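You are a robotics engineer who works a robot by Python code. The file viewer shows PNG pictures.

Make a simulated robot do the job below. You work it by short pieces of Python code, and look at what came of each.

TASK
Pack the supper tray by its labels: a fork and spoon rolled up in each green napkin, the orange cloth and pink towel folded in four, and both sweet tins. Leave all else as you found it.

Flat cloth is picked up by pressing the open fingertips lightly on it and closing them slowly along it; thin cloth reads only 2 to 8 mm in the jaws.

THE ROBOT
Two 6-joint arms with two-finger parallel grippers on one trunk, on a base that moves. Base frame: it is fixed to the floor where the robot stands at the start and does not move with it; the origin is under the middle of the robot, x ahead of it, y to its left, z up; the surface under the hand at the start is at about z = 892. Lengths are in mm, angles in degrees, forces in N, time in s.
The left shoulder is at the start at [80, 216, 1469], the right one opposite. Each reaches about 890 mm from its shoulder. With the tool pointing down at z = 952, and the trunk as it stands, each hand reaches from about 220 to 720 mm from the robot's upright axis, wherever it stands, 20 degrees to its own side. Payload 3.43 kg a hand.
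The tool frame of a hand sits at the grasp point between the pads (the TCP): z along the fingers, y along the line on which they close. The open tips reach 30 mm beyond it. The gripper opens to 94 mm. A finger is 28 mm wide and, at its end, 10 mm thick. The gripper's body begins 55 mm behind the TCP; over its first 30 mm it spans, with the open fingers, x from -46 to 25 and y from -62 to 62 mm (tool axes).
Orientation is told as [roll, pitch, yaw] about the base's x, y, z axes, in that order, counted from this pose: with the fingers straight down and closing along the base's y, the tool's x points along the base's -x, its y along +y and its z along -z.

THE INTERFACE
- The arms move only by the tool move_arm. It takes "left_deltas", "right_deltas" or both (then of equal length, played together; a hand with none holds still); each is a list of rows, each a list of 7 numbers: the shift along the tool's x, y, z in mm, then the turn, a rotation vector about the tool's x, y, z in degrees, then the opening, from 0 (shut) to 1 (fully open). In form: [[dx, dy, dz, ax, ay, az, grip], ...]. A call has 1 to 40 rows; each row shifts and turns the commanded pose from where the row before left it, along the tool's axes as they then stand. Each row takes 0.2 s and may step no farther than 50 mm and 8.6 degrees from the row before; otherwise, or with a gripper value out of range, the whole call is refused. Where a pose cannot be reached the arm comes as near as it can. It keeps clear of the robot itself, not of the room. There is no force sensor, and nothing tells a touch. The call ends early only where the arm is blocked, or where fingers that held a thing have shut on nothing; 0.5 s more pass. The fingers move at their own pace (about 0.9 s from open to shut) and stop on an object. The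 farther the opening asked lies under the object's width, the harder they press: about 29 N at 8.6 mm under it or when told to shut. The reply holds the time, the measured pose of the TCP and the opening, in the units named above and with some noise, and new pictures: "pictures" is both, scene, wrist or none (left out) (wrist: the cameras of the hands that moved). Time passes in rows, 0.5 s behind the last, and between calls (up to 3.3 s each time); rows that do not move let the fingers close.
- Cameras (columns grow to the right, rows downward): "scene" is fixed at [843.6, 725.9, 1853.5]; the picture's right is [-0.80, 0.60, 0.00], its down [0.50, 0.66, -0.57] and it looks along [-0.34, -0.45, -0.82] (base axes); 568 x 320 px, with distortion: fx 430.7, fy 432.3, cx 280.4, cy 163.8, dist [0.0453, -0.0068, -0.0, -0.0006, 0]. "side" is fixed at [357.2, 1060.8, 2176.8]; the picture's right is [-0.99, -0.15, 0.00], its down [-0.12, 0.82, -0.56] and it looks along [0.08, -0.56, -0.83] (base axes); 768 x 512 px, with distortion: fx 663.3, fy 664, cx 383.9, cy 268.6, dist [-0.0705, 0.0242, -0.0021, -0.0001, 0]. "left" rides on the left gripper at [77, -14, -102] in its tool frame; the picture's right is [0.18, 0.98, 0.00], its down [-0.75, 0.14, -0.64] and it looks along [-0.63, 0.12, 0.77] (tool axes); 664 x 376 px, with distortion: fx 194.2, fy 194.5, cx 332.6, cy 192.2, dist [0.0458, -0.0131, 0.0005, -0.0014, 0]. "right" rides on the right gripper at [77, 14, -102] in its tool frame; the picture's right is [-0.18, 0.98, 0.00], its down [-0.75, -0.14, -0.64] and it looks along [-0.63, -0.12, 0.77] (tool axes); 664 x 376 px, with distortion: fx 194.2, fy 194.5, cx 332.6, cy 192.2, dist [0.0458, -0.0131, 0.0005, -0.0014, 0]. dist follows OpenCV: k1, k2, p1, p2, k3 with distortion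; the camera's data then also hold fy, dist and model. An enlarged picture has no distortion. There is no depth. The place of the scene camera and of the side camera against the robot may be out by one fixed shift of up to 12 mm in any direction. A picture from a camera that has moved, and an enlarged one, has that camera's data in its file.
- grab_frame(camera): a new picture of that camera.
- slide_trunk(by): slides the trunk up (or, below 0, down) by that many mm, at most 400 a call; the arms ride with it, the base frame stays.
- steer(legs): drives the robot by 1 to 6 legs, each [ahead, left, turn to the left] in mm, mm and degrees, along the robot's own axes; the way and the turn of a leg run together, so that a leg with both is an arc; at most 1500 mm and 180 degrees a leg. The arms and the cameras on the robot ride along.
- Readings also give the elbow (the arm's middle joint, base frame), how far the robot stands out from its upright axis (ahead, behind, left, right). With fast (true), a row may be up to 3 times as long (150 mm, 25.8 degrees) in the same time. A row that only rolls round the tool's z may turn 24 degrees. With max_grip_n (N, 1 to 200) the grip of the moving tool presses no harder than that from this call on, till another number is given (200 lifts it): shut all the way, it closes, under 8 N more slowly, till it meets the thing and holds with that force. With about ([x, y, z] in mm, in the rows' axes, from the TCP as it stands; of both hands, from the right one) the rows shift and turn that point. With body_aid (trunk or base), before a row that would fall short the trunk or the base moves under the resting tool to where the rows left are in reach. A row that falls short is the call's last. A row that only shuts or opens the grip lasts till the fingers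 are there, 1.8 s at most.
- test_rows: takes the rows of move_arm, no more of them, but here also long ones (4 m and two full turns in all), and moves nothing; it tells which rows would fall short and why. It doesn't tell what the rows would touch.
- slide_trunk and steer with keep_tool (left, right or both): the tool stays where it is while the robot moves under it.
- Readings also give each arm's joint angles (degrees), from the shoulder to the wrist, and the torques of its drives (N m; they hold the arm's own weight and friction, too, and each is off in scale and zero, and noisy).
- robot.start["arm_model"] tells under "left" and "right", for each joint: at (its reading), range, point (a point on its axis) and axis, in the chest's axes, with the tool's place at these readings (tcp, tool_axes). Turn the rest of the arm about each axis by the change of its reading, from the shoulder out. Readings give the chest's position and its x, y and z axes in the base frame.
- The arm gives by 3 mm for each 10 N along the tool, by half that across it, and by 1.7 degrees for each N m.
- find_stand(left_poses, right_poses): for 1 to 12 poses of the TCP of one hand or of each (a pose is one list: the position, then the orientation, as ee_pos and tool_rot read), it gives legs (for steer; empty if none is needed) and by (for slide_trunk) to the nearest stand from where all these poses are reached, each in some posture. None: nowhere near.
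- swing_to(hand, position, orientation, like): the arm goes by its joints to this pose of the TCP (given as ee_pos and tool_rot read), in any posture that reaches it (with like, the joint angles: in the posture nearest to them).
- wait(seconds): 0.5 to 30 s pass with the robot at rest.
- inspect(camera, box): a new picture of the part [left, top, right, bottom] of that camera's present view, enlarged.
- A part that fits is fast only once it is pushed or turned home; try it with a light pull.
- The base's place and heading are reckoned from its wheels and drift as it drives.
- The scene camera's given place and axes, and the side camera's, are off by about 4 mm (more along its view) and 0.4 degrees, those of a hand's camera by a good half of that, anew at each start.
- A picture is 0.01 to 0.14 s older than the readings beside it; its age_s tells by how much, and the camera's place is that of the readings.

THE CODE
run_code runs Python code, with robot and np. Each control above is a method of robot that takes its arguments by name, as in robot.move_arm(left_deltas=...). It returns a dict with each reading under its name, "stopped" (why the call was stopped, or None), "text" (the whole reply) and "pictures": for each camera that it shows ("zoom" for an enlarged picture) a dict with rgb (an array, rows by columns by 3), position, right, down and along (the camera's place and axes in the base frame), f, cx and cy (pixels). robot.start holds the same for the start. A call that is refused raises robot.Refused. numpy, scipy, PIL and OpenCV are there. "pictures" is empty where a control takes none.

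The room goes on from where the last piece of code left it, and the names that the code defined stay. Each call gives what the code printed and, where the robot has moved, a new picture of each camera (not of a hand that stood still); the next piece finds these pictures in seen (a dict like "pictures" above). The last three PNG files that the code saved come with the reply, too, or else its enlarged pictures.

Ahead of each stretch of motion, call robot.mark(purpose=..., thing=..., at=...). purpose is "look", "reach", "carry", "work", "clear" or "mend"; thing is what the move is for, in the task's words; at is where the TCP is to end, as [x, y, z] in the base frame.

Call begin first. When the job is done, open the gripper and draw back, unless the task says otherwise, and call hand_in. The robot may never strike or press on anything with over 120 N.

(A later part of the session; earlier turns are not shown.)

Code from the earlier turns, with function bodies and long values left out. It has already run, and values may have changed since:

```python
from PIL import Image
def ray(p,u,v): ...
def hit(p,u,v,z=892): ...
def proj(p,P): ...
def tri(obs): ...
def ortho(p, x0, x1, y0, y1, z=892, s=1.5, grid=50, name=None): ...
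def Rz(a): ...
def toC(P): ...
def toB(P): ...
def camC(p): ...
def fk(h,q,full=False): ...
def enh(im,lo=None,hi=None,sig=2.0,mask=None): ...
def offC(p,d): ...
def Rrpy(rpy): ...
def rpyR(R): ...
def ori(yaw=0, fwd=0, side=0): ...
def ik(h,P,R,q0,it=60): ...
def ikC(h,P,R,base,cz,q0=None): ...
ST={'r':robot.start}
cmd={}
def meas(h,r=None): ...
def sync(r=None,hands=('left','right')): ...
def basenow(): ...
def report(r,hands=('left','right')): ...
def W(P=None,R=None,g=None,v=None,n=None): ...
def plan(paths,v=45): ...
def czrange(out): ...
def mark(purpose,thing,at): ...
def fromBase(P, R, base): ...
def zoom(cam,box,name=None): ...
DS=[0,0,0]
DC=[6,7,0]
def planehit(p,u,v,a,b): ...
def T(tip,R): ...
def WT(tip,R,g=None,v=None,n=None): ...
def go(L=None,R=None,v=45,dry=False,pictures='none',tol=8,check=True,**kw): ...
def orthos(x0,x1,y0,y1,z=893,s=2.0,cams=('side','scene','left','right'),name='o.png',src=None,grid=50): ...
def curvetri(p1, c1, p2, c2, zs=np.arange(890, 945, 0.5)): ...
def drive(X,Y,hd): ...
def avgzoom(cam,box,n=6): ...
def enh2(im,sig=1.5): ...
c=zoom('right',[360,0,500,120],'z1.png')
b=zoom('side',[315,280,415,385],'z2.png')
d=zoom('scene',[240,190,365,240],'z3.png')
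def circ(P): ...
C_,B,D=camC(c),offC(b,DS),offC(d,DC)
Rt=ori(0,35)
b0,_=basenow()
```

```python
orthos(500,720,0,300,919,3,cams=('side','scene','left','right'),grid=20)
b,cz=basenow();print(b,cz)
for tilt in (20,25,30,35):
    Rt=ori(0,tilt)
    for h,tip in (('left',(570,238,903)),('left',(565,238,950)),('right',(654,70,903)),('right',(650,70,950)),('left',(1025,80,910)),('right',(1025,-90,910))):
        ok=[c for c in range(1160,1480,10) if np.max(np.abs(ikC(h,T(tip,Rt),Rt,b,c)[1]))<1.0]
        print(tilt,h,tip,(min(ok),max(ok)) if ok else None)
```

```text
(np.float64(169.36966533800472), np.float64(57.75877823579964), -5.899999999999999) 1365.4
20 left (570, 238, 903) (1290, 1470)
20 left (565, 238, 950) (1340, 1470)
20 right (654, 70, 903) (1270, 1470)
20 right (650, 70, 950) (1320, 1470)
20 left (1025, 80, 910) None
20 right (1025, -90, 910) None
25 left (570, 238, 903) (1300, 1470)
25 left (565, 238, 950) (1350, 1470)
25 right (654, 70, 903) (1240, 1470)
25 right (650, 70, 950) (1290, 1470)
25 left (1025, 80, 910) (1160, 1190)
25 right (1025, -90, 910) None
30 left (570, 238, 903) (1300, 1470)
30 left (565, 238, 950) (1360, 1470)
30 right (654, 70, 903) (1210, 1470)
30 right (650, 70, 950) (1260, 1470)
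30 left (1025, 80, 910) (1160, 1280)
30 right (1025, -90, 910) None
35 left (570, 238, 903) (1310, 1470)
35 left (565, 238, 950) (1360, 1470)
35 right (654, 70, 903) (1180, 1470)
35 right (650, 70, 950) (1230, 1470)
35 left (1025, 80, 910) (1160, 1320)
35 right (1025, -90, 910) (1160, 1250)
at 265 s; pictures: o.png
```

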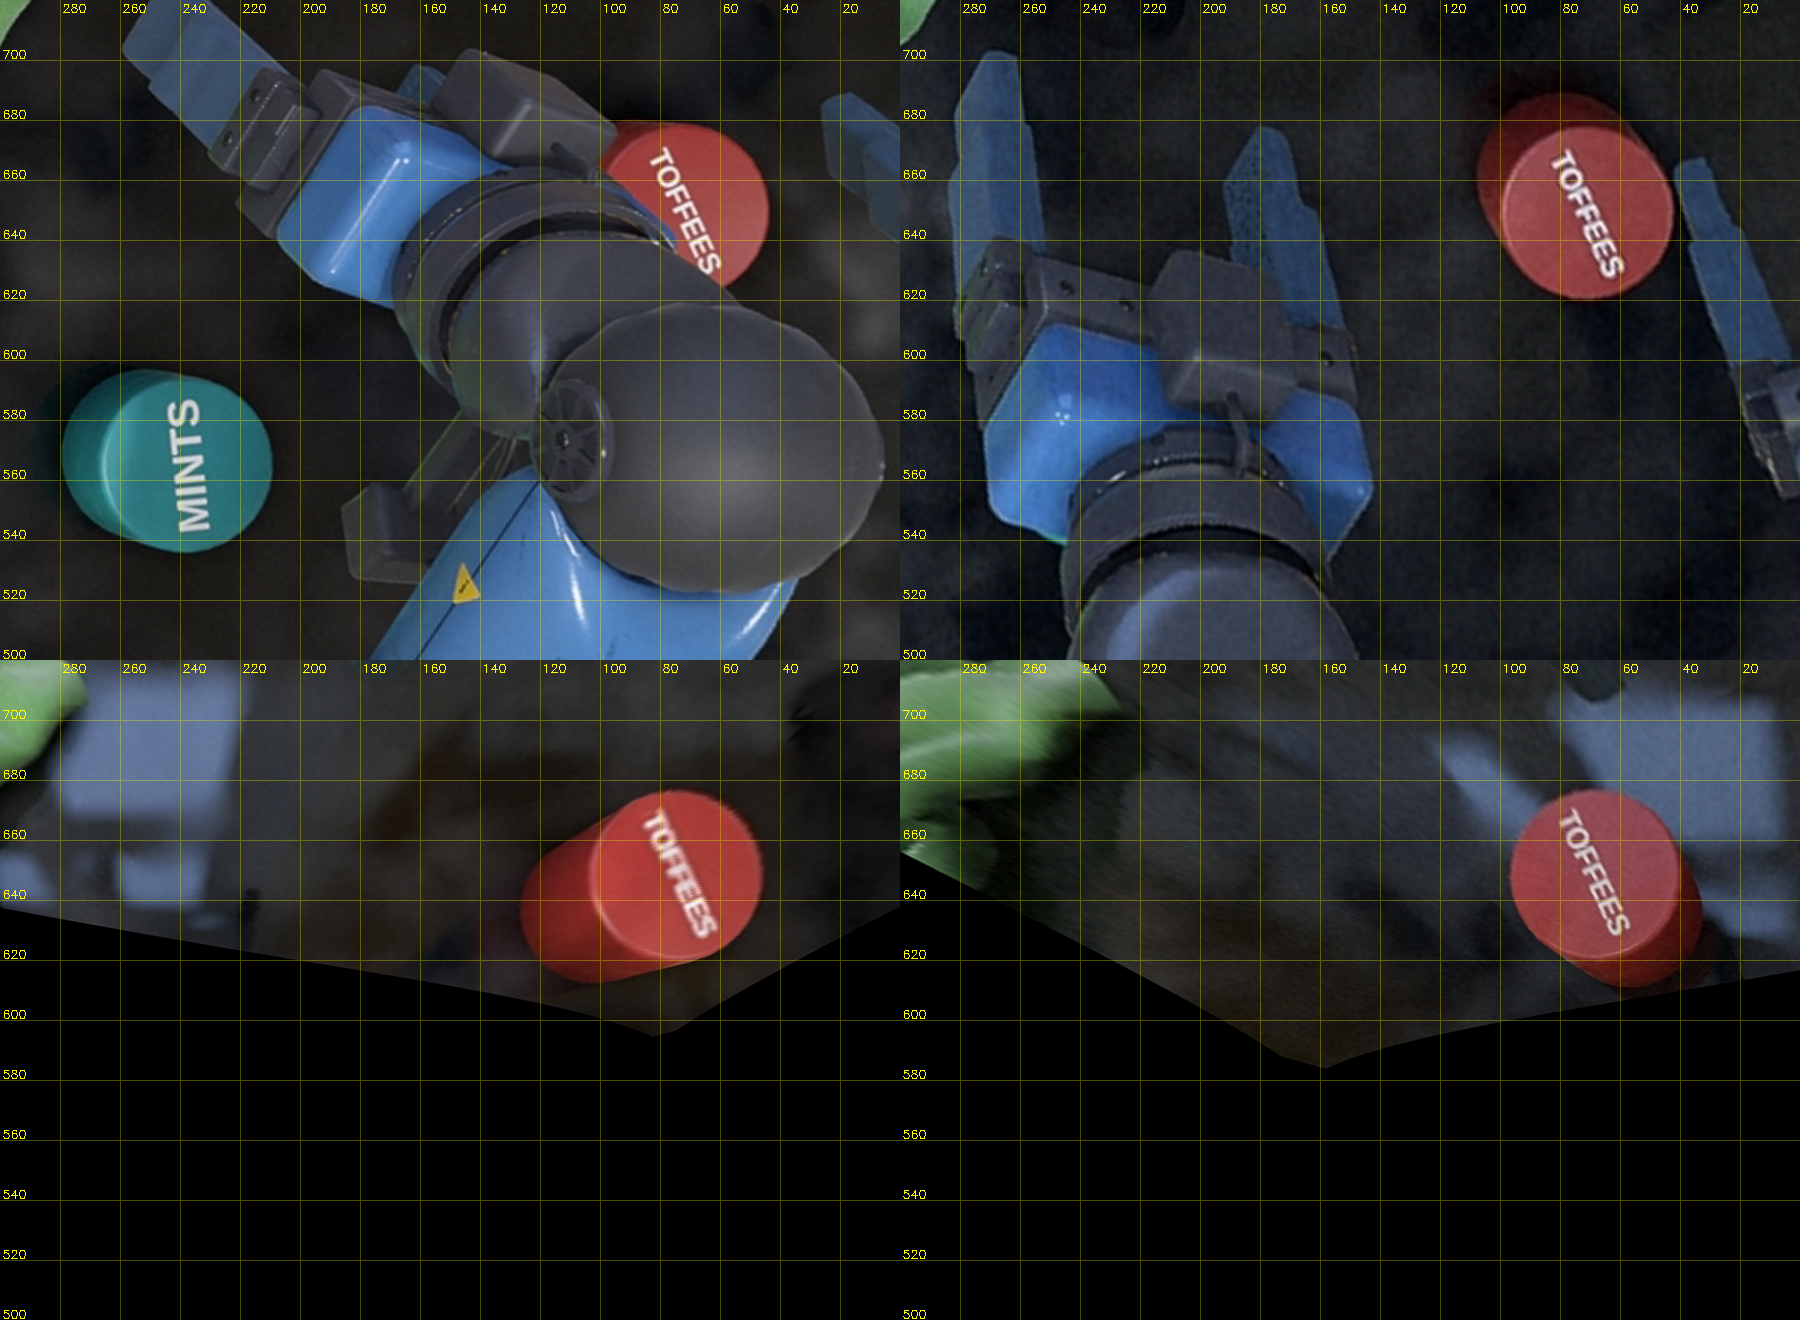

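```python
RL=ori(0,30);RR=ori(0,35)
mark('reach','sweet tins',T((570,238,903),RL))
L=[WT((590,238,948),RL,80),WT((570,238,928),RL,80,v=25),WT((570,238,903),RL,80,v=20)]
R=[WT((655,68,950),RR,80),WT((653,71,928),RR,80,v=25),WT((654,71,903),RR,80,v=20)]
go(L,R,dry=True)
go(L,R)
orthos(500,720,0,300,919,3,cams=('side','scene','left','right'),grid=20)
```

```text
rows 8 cz now 1365.4 {'left': [(0, 1329, 1509), (3, 1309, 1509), (6, 1329, 1509), (8, 1309, 1509)], 'right': [(0, 1309, 1509), (3, 1249, 1509), (6, 1209, 1509), (8, 1189, 1509)]}
every row is in reach
t 267.5 stopped: None | base [169.5  57.7  -5.9] cz 1365.4
  left [555.2 238.  928.2] err [ 0.2 -0.  -0.8] rot err [-0.1  0.  -0.1] gap 80.0 q [-2.4, -25.9, 0.0, 137.5, -4.1, -81.9, 7.9] tq [0.24, 0.18, -0.92, 6.89, 0.01, 0.43, -0.13]
  right [636.3  70.9 926.3] err [-0.5 -0.1 -1.3] rot err [-0.2 -0.2 -0.1] gap 79.5 q [-44.8, 4.9, 0.0, 107.5, -21.5, -84.1, 35.7] tq [0.19, 11.46, -0.07, 6.95, -0.35, 0.56, 0.02]
at 267 s; pictures: scene, right, left, side, o.png
```

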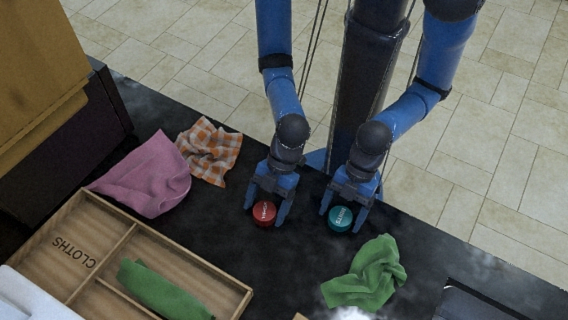

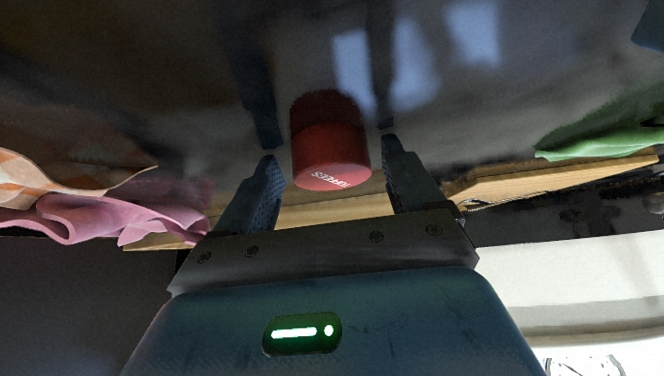

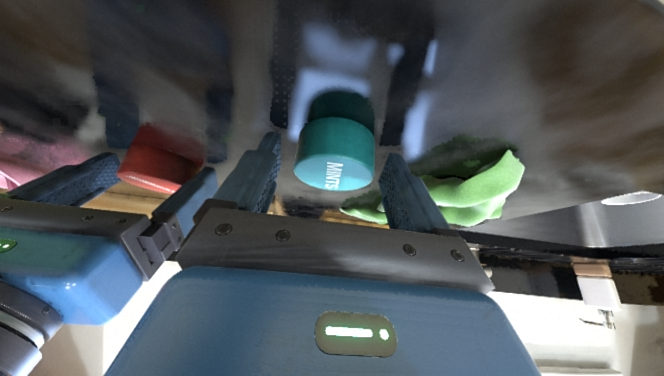

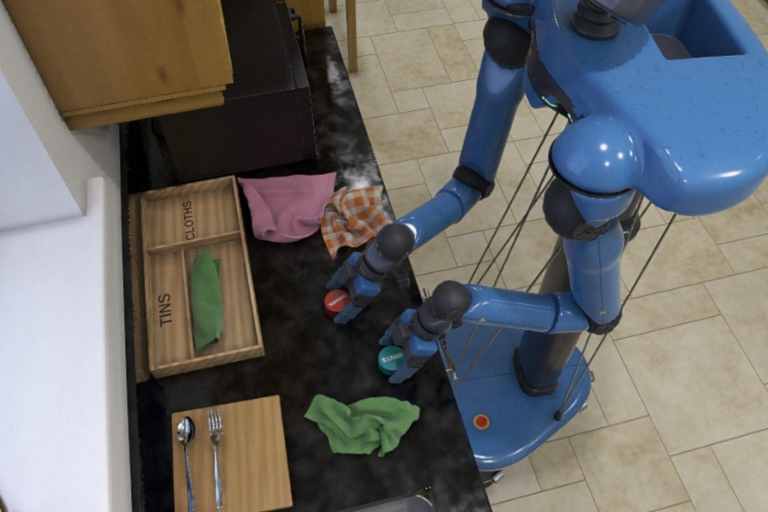

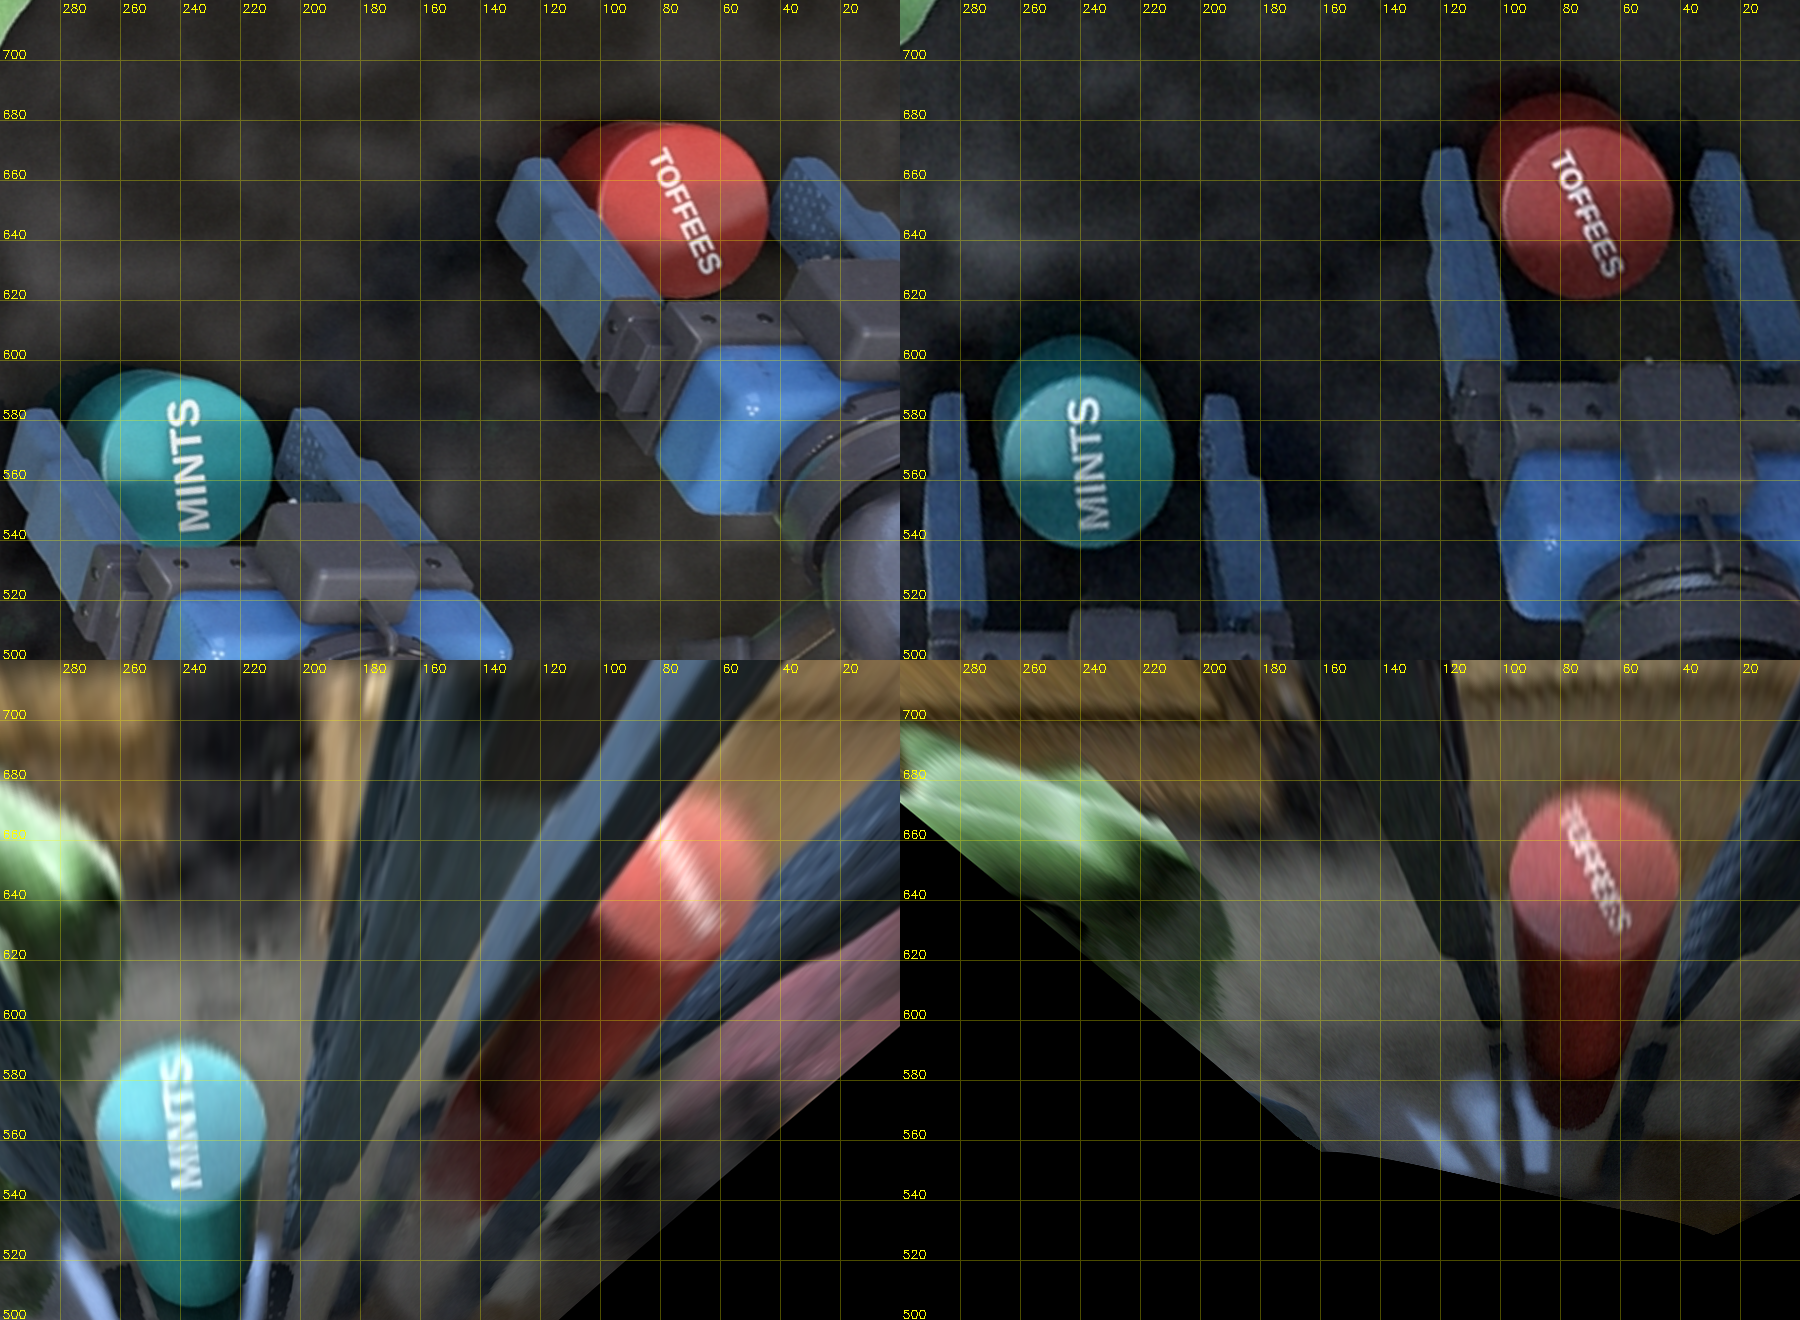

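```python
go([W(g=40,n=1)],[W(g=40,n=1)],max_grip_n=15)
gl,gr=ST['r']['left_finger_gap'],ST['r']['right_finger_gap']
assert 50<gl<62 and 50<gr<62
mark('carry','sweet tins',T((1025,80,910),RL))
L=[WT((590,236,935),RL,v=30),WT((690,195,975),RL),WT((830,130,985),RL)]
R=[WT((668,62,935),RR,v=30),WT((740,10,975),RR),WT((830,-50,985),RR)]
go(L,R)
```

```text
t 269.2 stopped: None | base [169.5  57.7  -5.9] cz 1365.4
  left [554.6 238.3 928.1] err [-0.4  0.3 -0.9] rot err [-0.1  0.1 -0.1] gap 56.3 q [-2.3, -26.0, 0.0, 137.6, -4.1, -81.9, 7.7] tq [-0.01, 0.16, -1.17, 6.84, -0.04, 0.53, -0.09]
  right [636.5  71.9 926. ] err [-0.3  0.9 -1.6] rot err [-0.2 -0.2 -0.2] gap 56.3 q [-44.9, 5.0, 0.0, 107.3, -21.6, -84.1, 35.8] tq [0.21, 10.86, -0.26, 7.17, -0.3, 0.48, 0.0]
t 271.6 stopped: None | base [169.5  57.7  -5.9] cz 1365.4
  left [ 814.5  129.8 1011.2] err [-0.5 -0.2  0.2] rot err [-0.1  0.1 -0.1] gap 56.2 q [-11.0, 23.0, 0.0, 100.1, -8.3, -94.2, 14.2] tq [0.41, 14.35, -1.16, 6.46, 0.02, 0.66, -0.12]
  right [ 812.4  -49.6 1008.7] err [-0.4  0.4 -0.9] rot err [-0.2 -0.1 -0.2] gap 56.3 q [-19.7, 25.2, 0.0, 94.0, -8.1, -85.0, 12.0] tq [-0.07, 16.76, -0.2, 7.78, -0.28, 0.7, 0.05]
at 272 s; pictures: scene, right, left, side
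```

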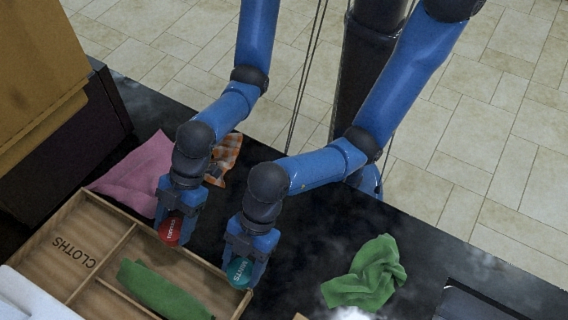

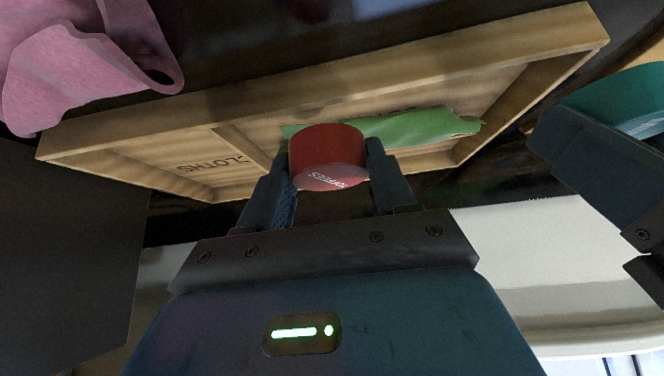

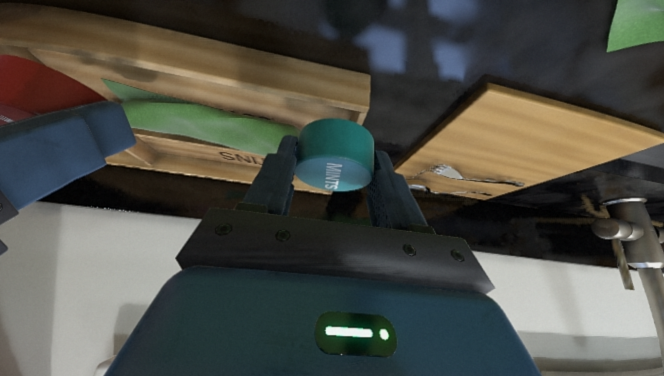

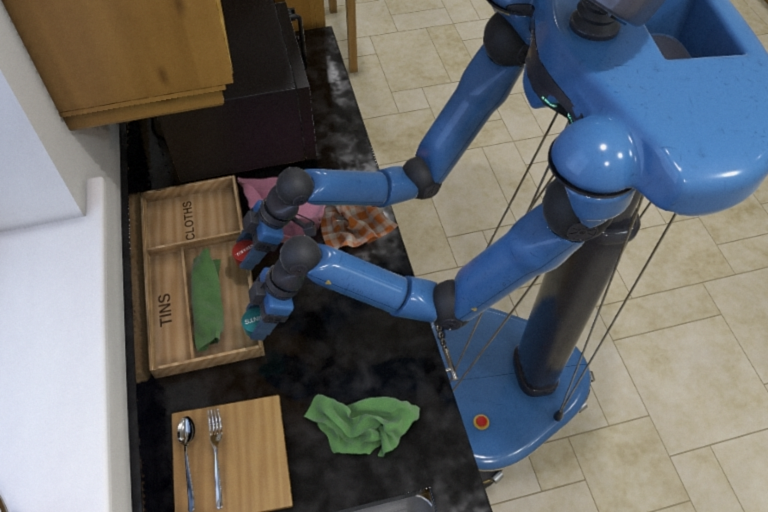

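```python
b,cz=basenow()
for c in (1250,1240,1230):
  for h,tip,Rt in (('left',(830,130,985),RL),('right',(830,-50,985),RR),('left',(1025,80,960),RL),('right',(1025,-90,960),RR),('left',(1025,80,909),RL),('right',(1025,-90,909),RR)):
    q,e,pts=ikC(h,T(tip,Rt),Rt,b,c)
    print(c,h,tip,np.round(e,1),q.round(0),'elbow',pts[3].round(0),'wrist',pts[5].round(0))
orthos(940,1090,-200,180,899,3,cams=('side',),grid=20)
```

```text
1250 left (830, 130, 985) 0.0 [ -11.   33.    0.  107.   -9. -111.   11.] elbow [491. 197. 968.] wrist [ 713.  130. 1189.]
1250 right (830, -50, 985) 0.1 [ -20.   35.    0.  102.   -8. -102.   10.] elbow [ 456. -109.  973.] wrist [ 695.  -50. 1178.]
1250 left (1025, 80, 960) 0.0 [-10.  65.   0.  37.  -8. -73.  16.] elbow [ 602.  168. 1132.] wrist [ 908.   80. 1164.]
1250 right (1025, -90, 960) 0.1 [-12.  67.   0.  31.  -4. -64.   7.] elbow [ 573. -126. 1143.] wrist [ 890.  -90. 1153.]
1250 left (1025, 80, 909) 0.0 [-10.  65.   0.  29.  -9. -65.  18.] elbow [ 601.  169. 1129.] wrist [ 907.   80. 1113.]
1250 right (1025, -90, 909) 0.2 [-12.  71.   0.  14.  -5. -50.   8.] elbow [ 579. -125. 1167.] wrist [ 890.  -90. 1101.]
1240 left (830, 130, 985) 0.0 [ -11.   34.    0.  107.   -9. -113.   11.] elbow [496. 196. 962.] wrist [ 713.  130. 1189.]
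1240 right (830, -50, 985) 0.1 [ -20.   36.    0.  102.   -8. -103.    9.] elbow [ 461. -107.  967.] wrist [ 695.  -50. 1178.]
1240 left (1025, 80, 960) 0.0 [-10.  66.   0.  38.  -8. -75.  16.] elbow [ 603.  168. 1124.] wrist [ 908.   80. 1164.]
1240 right (1025, -90, 960) 0.1 [-12.  67.   0.  33.  -4. -65.   7.] elbow [ 573. -126. 1134.] wrist [ 890.  -90. 1153.]
1240 left (1025, 80, 909) 0.0 [-10.  65.   0.  31.  -9. -67.  17.] elbow [ 600.  169. 1118.] wrist [ 908.   80. 1113.]
1240 right (1025, -90, 909) 0.1 [-12.  68.   0.  21.  -5. -55.   8.] elbow [ 575. -126. 1141.] wrist [ 890.  -90. 1102.]
1230 left (830, 130, 985) 0.0 [ -11.   36.    0.  107.   -9. -114.   11.] elbow [501. 194. 957.] wrist [ 713.  130. 1189.]
1230 right (830, -50, 985) 0.1 [ -20.   37.    0.  102.   -8. -105.    9.] elbow [ 466. -106.  962.] wrist [ 695.  -50. 1178.]
1230 left (1025, 80, 960) 0.0 [-10.  66.   0.  39.  -8. -76.  16.] elbow [ 604.  168. 1117.] wrist [ 908.   80. 1164.]
1230 right (1025, -90, 960) 0.0 [-12.  68.   0.  34.  -4. -67.   7.] elbow [ 574. -126. 1126.] wrist [ 890.  -90. 1153.]
1230 left (1025, 80, 909) 0.0 [-10.  65.   0.  33.  -9. -69.  17.] elbow [ 600.  169. 1108.] wrist [ 908.   80. 1113.]
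1230 right (1025, -90, 909) 0.0 [-12.  68.   0.  25.  -4. -58.   8.] elbow [ 573. -126. 1126.] wrist [ 890.  -90. 1102.]
at 272 s; pictures: o.png
```

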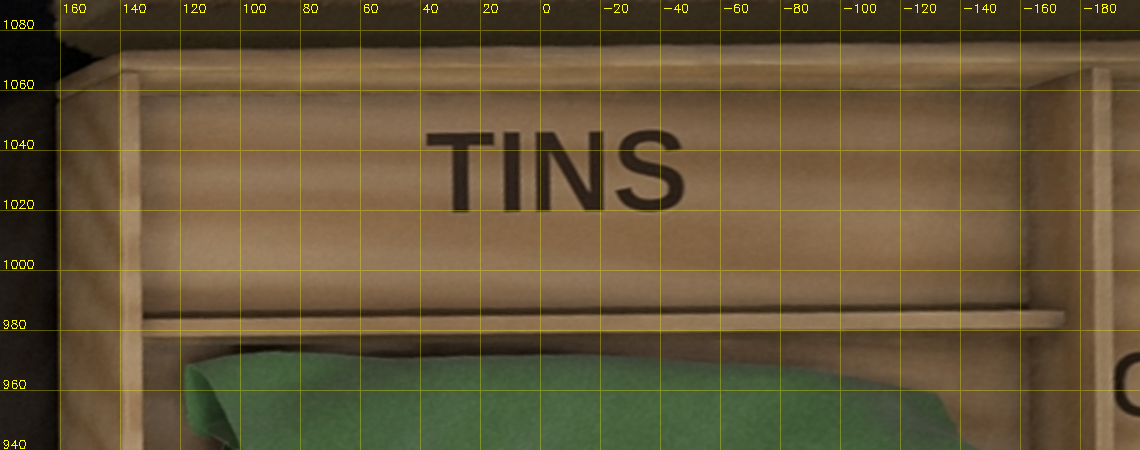

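```python
go([WT((925,102,988),RL)],[WT((925,-70,988),RR)])
r=robot.slide_trunk(by=1240-basenow()[1],keep_tool='both');report(r);sync(r)
cmd['left'][2]=cmd['right'][2]=40 if cmd['left'][2]>1.5 else 40/94
print(cmd)
go([WT((1005,84,972),RL),WT((1026,80,945),RL,v=30)],[WT((1005,-86,972),RR),WT((1027,-90,945),RR,v=30)],dry=True)
```

```text
t 272.8 stopped: None | base [169.4  57.8  -5.9] cz 1365.4
  left [ 909.4  101.3 1014.1] err [-0.6 -0.7  0.1] rot err [-0.1  0.  -0.1] gap 56.2 q [-10.9, 38.2, 0.0, 74.4, -8.3, -83.8, 15.6] tq [0.0, 18.48, -0.98, 6.98, -0.04, 0.55, -0.1]
  right [ 906.3  -70.  1012. ] err [-1.5  0.  -0.6] rot err [-0.2 -0.2 -0.2] gap 56.3 q [-15.6, 39.5, 0.0, 69.9, -5.9, -74.7, 9.4] tq [0.15, 20.9, -0.19, 8.09, -0.21, 0.71, 0.02]
t 275.4 stopped: None | base [169.5  57.7  -5.9] cz 1240.6
  left [ 909.9  101.4 1014.1] err [-0.1 -0.6  0.1] rot err [-0.1  0.1 -0.1] gap 56.2 q [-10.9, 47.1, 0.0, 81.9, -8.3, -100.0, 13.2] tq [0.03, 19.68, -0.96, 5.81, -0.05, 0.56, -0.04]
  right [ 907.7  -69.5 1011.8] err [-0.1  0.5 -0.8] rot err [-0.2 -0.1 -0.2] gap 56.3 q [-15.6, 47.7, 0.0, 78.2, -5.7, -91.1, 7.7] tq [0.11, 22.85, -0.14, 7.01, -0.21, 0.77, 0.04]
{'left': [array([ 909.9,  101.4, 1014.1]), array([[-0.9,  0. ,  0.5],
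       [ 0. ,  1. , -0. ],
       [-0.5, -0. , -0.9]]), 0.425531914893617], 'right': [array([ 907.7,  -69.5, 1011.8]), array([[-0.8,  0. ,  0.6],
       [ 0. ,  1. , -0. ],
       [-0.6, -0. , -0.8]]), 0.425531914893617]}
rows 5 cz now 1240.6 {'left': [(0, 1109, 1509), (3, 1109, 1409), (5, 1109, 1309)], 'right': [(0, 1109, 1509), (3, 1109, 1369), (5, 1109, 1269)]}
every row is in reach
at 275 s; pictures: scene, right, left, side
```

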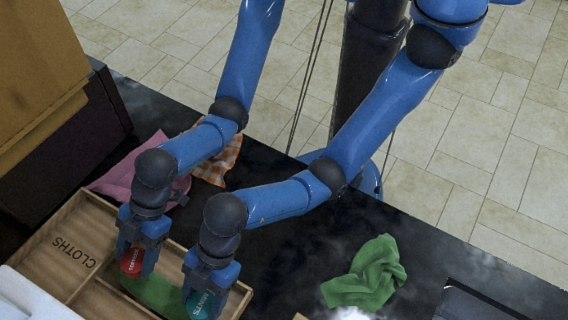

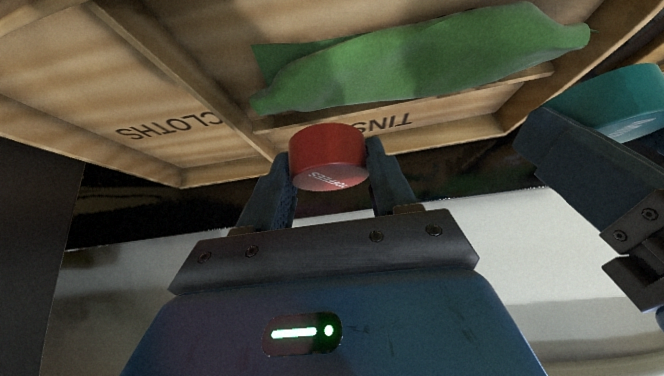

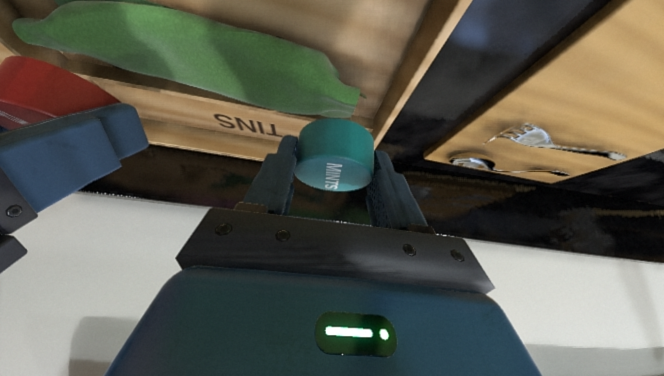

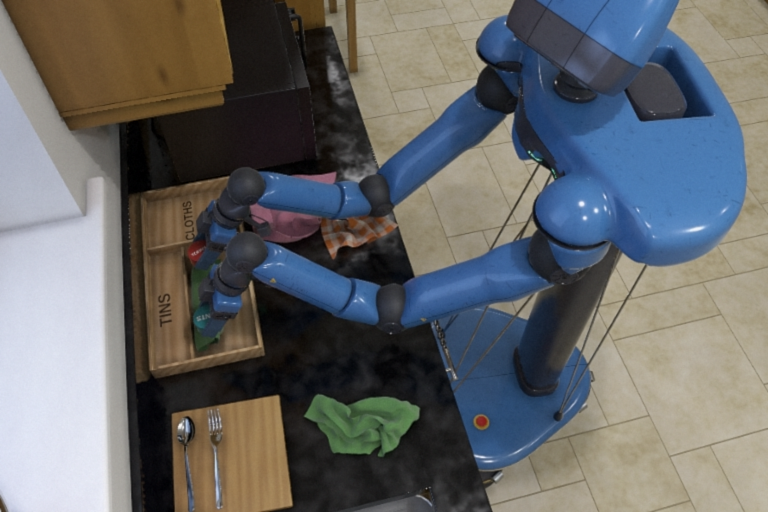

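```python
go([WT((1005,84,972),RL),WT((1026,80,945),RL,v=30)],[WT((1005,-86,972),RR),WT((1027,-90,945),RR,v=30)])
orthos(940,1090,-200,180,930,2.6,cams=('side','scene','left','right'),grid=20)
Image.fromarray(np.array(Image.open('o.png'))).save('o1.png')
orthos(940,1090,-200,180,961,2.6,cams=('side','scene','left','right'),grid=20,name='o2.png')
```

```text
t 277.0 stopped: None | base [169.4  57.8  -5.9] cz 1240.5
  left [1009.8   80.   971. ] err [-1.2  0.   0. ] rot err [-0.1 -0.1 -0.1] gap 56.2 q [-10.2, 64.8, 0.0, 37.0, -8.3, -72.8, 16.6] tq [-0.32, 22.95, -0.97, 7.18, -0.08, 0.47, -0.07]
  right [1009.4  -90.1  969.7] err [-0.3 -0.1  0.1] rot err [ 0.  -0.2  0.3] gap 56.3 q [-12.3, 68.1, 0.0, 28.1, -3.8, -61.2, 6.7] tq [0.07, 25.76, -0.09, 8.33, -0.09, 0.62, 0.02]
at 277 s; pictures: scene, right, left, side, o.png, o1.png, o2.png
```

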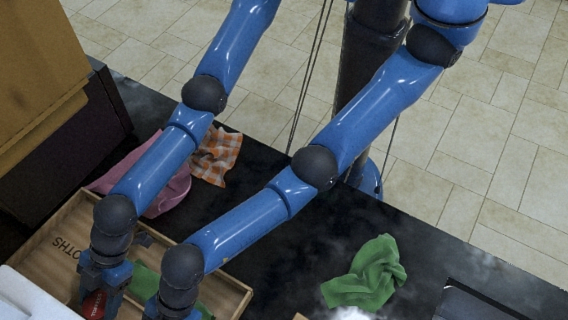

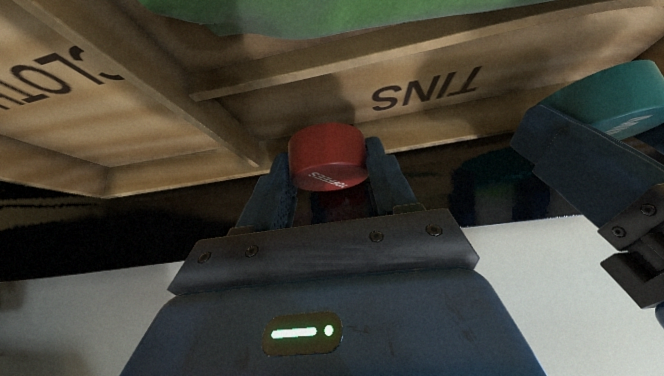

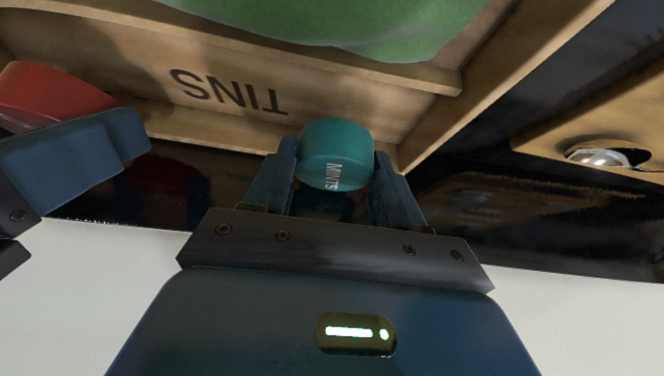

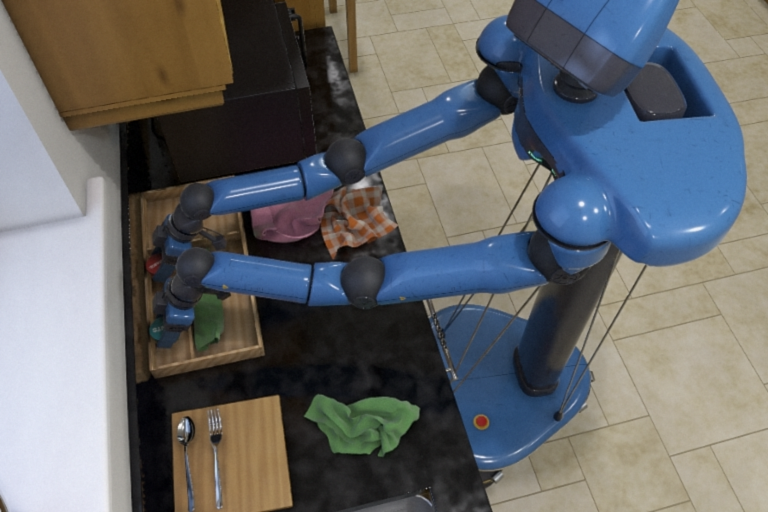

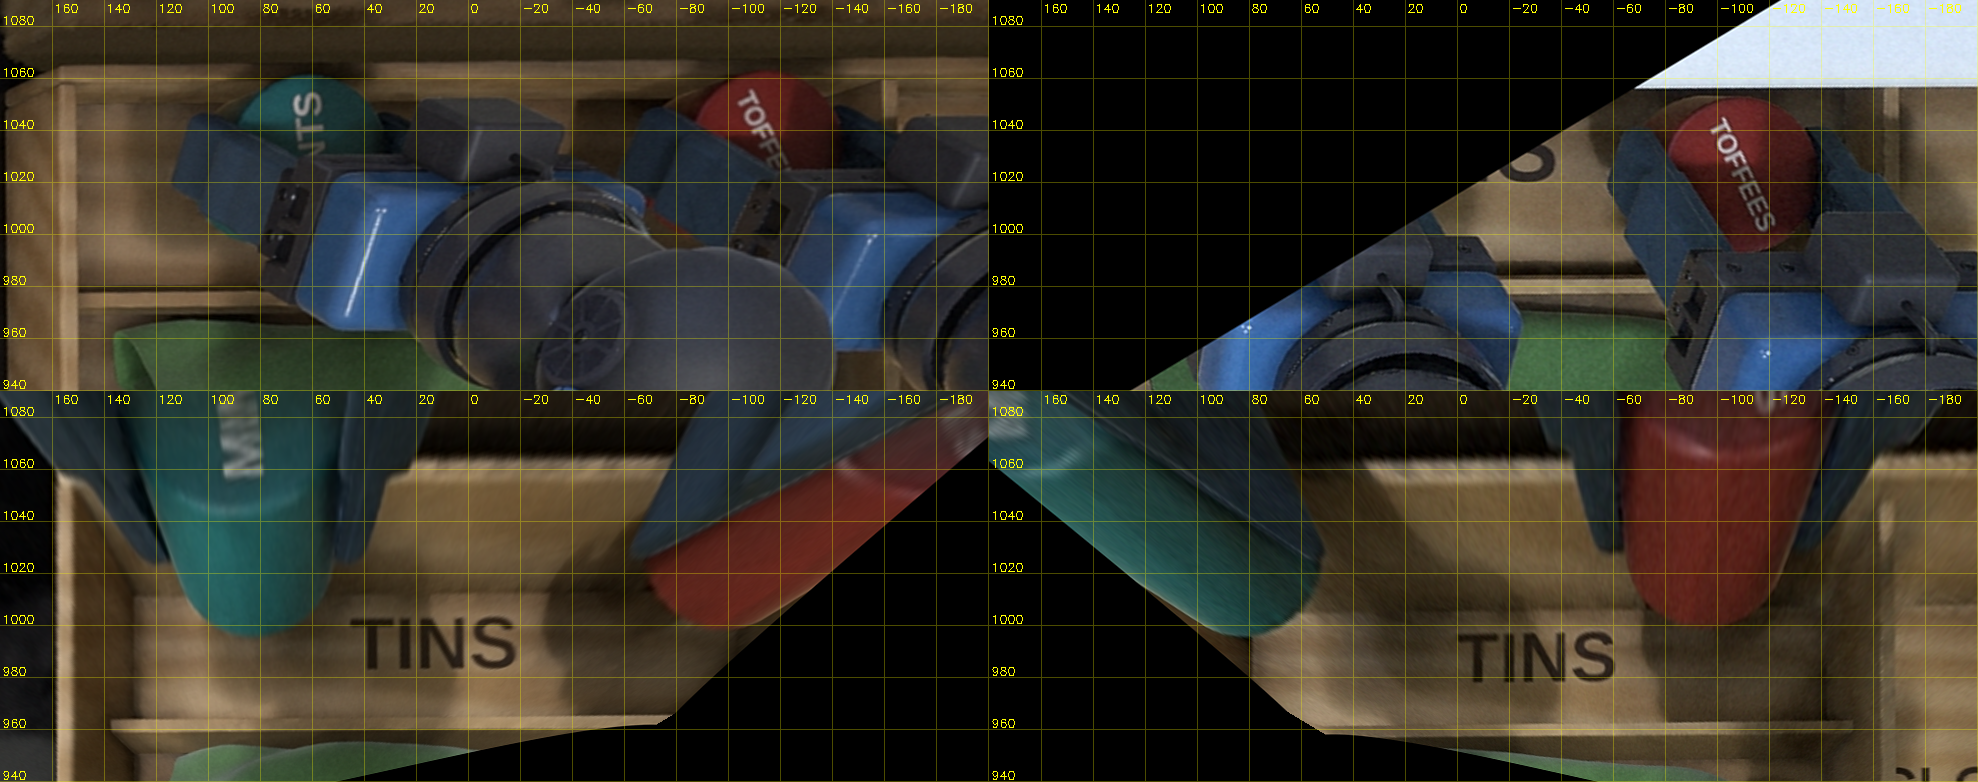

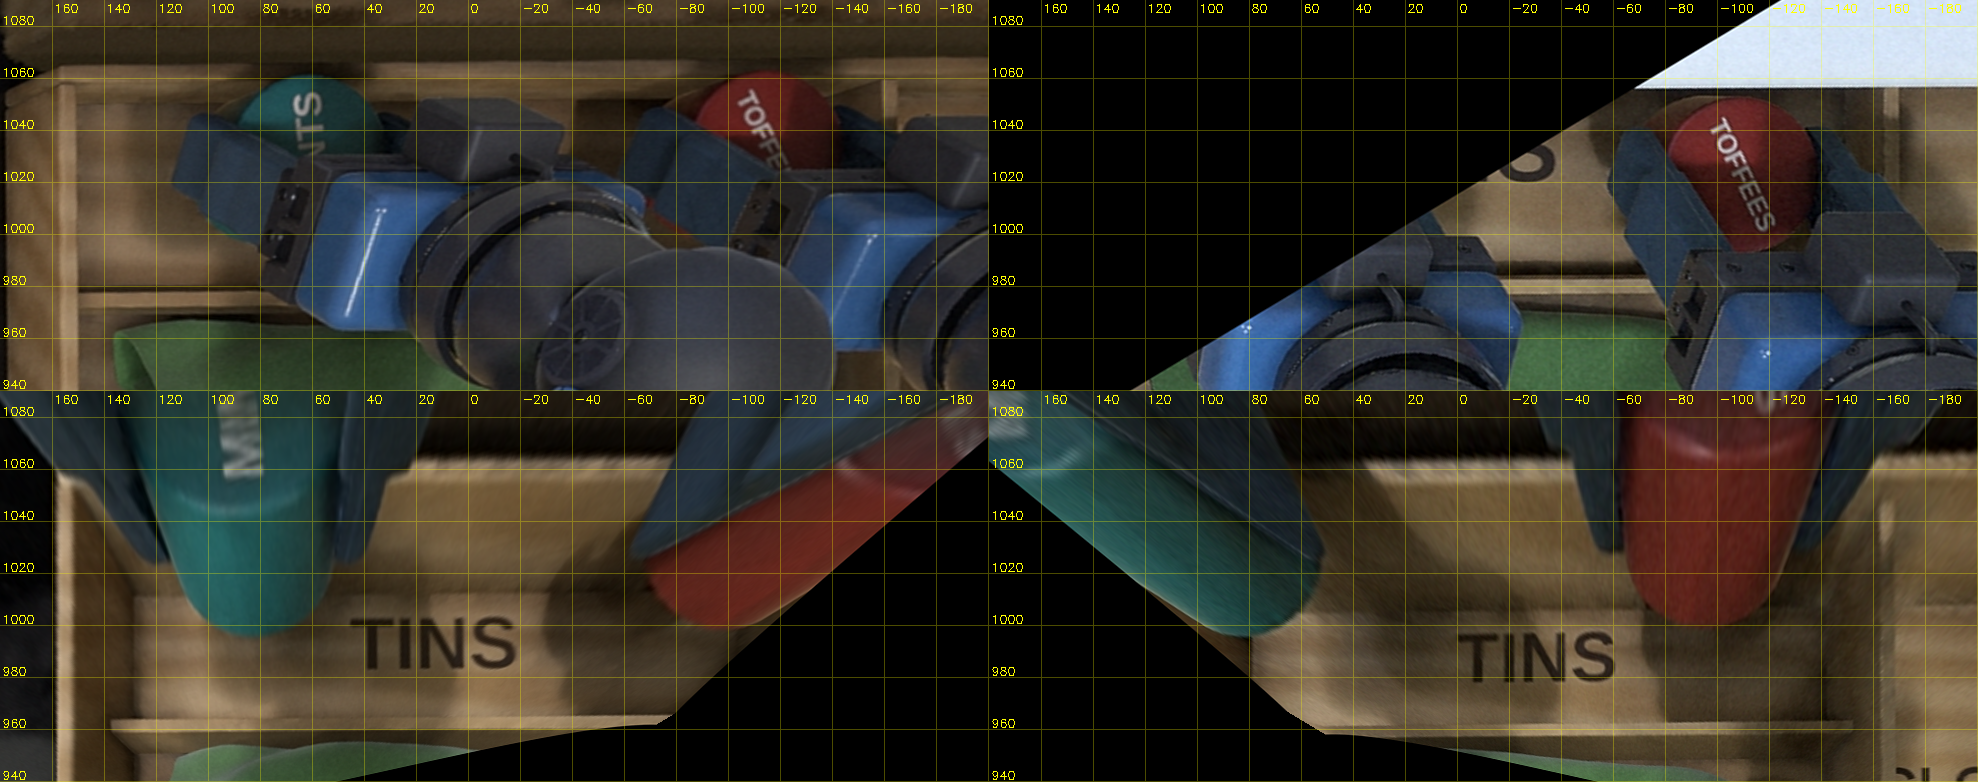

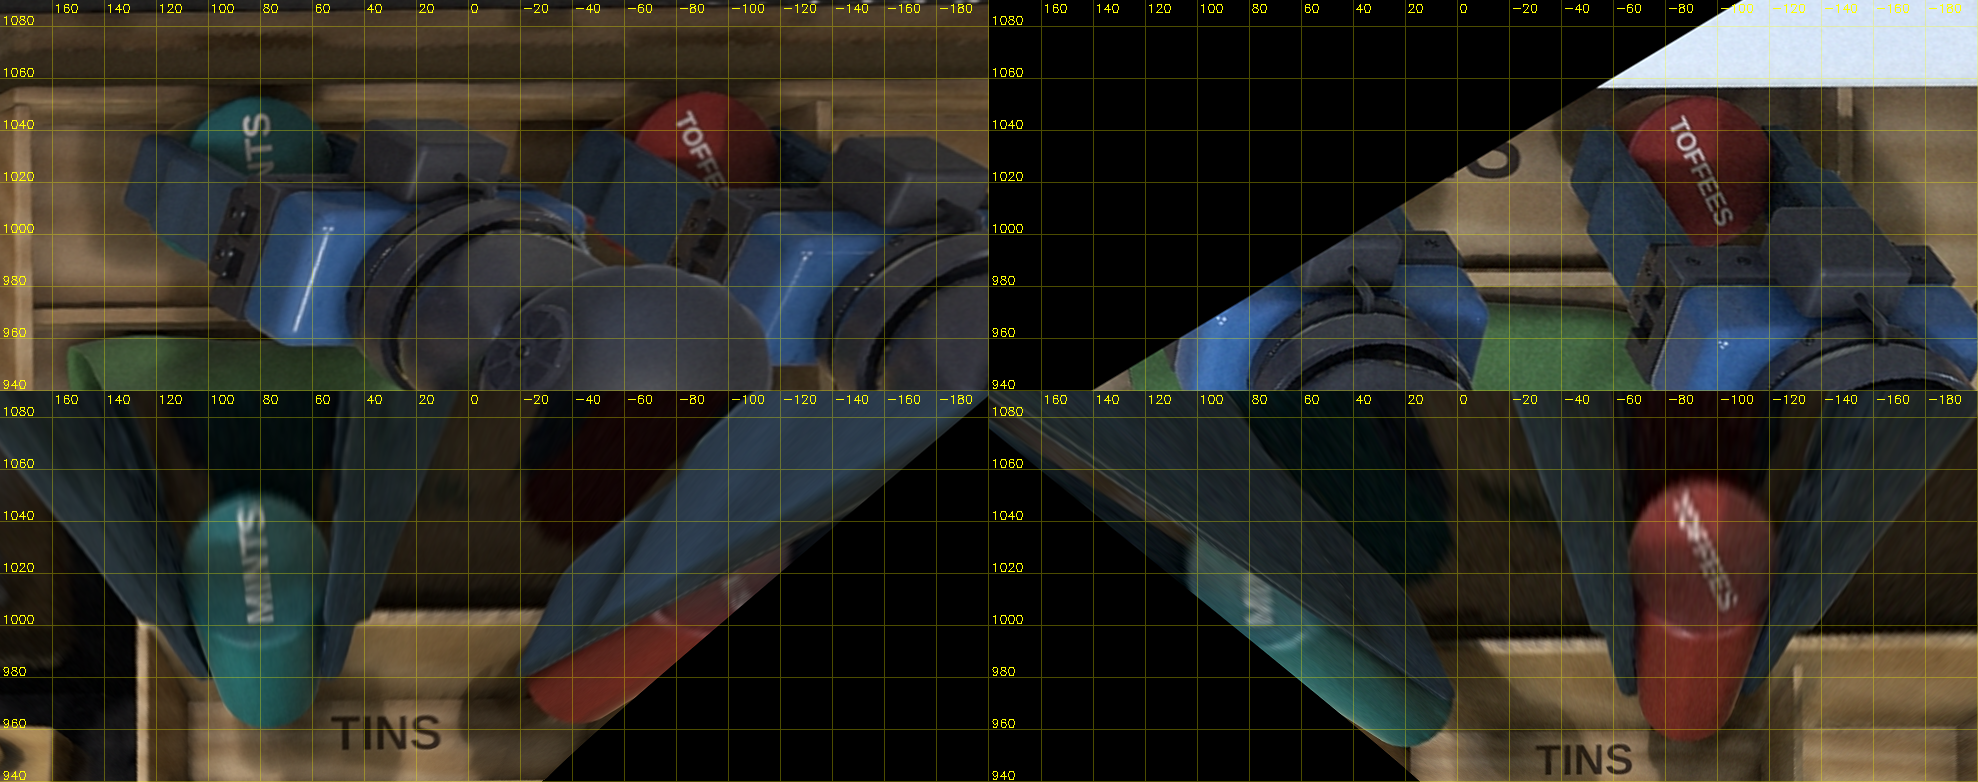

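```python
go([WT((1024.5,80,922),RL,v=20),WT((1024.5,80,909.3),RL,v=9)],[WT((1025,-90,922),RR,v=20),WT((1025,-90,908.8),RR,v=9)])
mark('clear','sweet tins',T((900,110,990),RL))
go([W(g=72,n=1),WT((1018,80,945),RL,v=25),WT((985,88,975),RL),WT((915,110,990),RL)],[W(g=72,n=1),WT((1017,-90,945),RR,v=25),WT((985,-85,975),RR),WT((915,-70,990),RR)])
orthos(500,1100,-200,500,905,1.5,cams=('side','scene'))
```

```text
t 278.5 stopped: None | base [169.5  57.7  -5.9] cz 1238.5
  left [1009.6   80.5  935.1] err [ 0.1  0.5 -0.2] rot err [-0.1 -0.1 -0.2] gap 56.2 q [-10.1, 64.0, 0.0, 32.7, -8.5, -67.7, 17.3] tq [0.32, 22.94, -1.1, 6.71, 0.0, 0.62, -0.09]
  right [1007.   -89.7  932.9] err [-0.8  0.3 -0.5] rot err [ 0.  -0.1  0.3] gap 56.3 q [-12.3, 67.8, 0.0, 22.6, -4.1, -55.5, 7.2] tq [0.16, 26.58, -0.07, 7.6, -0.11, 0.77, 0.01]
t 281.4 stopped: None | base [169.4  57.8  -5.9] cz 1238.5
  left [ 898.1  110.5 1016.8] err [-1.9  0.5  0.8] rot err [-0.1 -0.1 -0.1] gap 72.2 q [-10.4, 45.6, 0.0, 86.0, -8.2, -102.3, 12.5] tq [0.28, 18.92, -1.11, 5.71, 0.02, 0.49, -0.11]
  right [ 896.4  -70.2 1015.3] err [-1.4 -0.2  0.7] rot err [ 0.  -0.1  0.3] gap 72.3 q [-15.5, 46.5, 0.0, 81.7, -5.2, -93.4, 7.2] tq [0.22, 21.87, -0.16, 6.78, -0.14, 0.59, 0.01]
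at 281 s; pictures: scene, right, left, side
```

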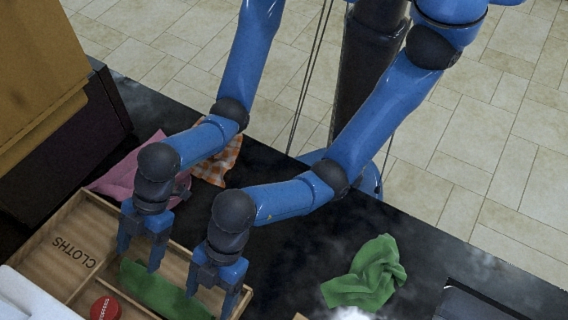

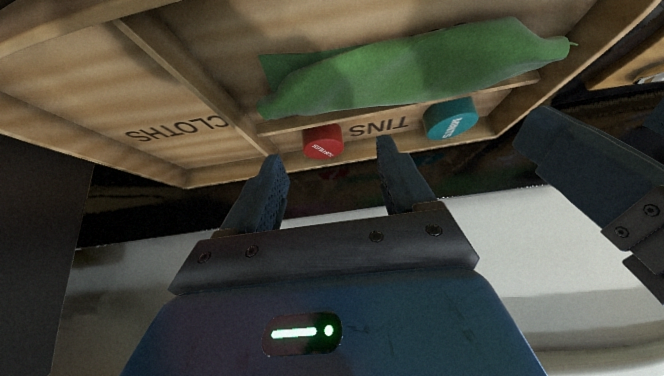

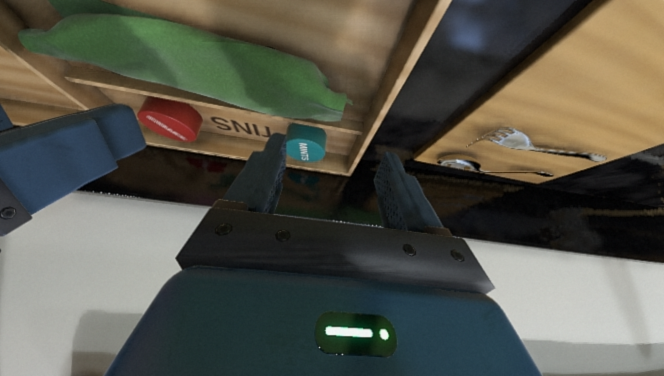

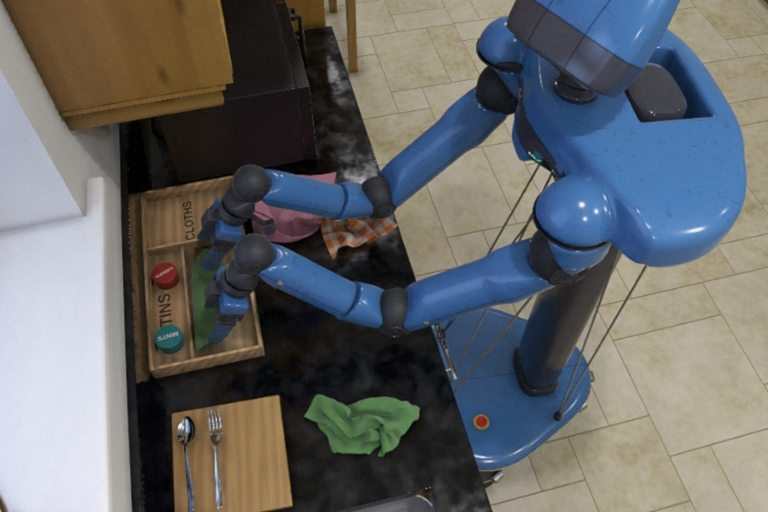

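```python
zs=zoom('side',[295,375,435,470],'zs.png');zc=zoom('scene',[310,225,420,318],'zc.png')
print(zs['rgb'].shape,zc['rgb'].shape)
orthos(510,790,250,460,900,4,cams=('side','scene'),grid=20)
```

```text
(512, 768, 3) (319, 568, 3)
at 281 s; pictures: zs.png, zc.png, o.png
```

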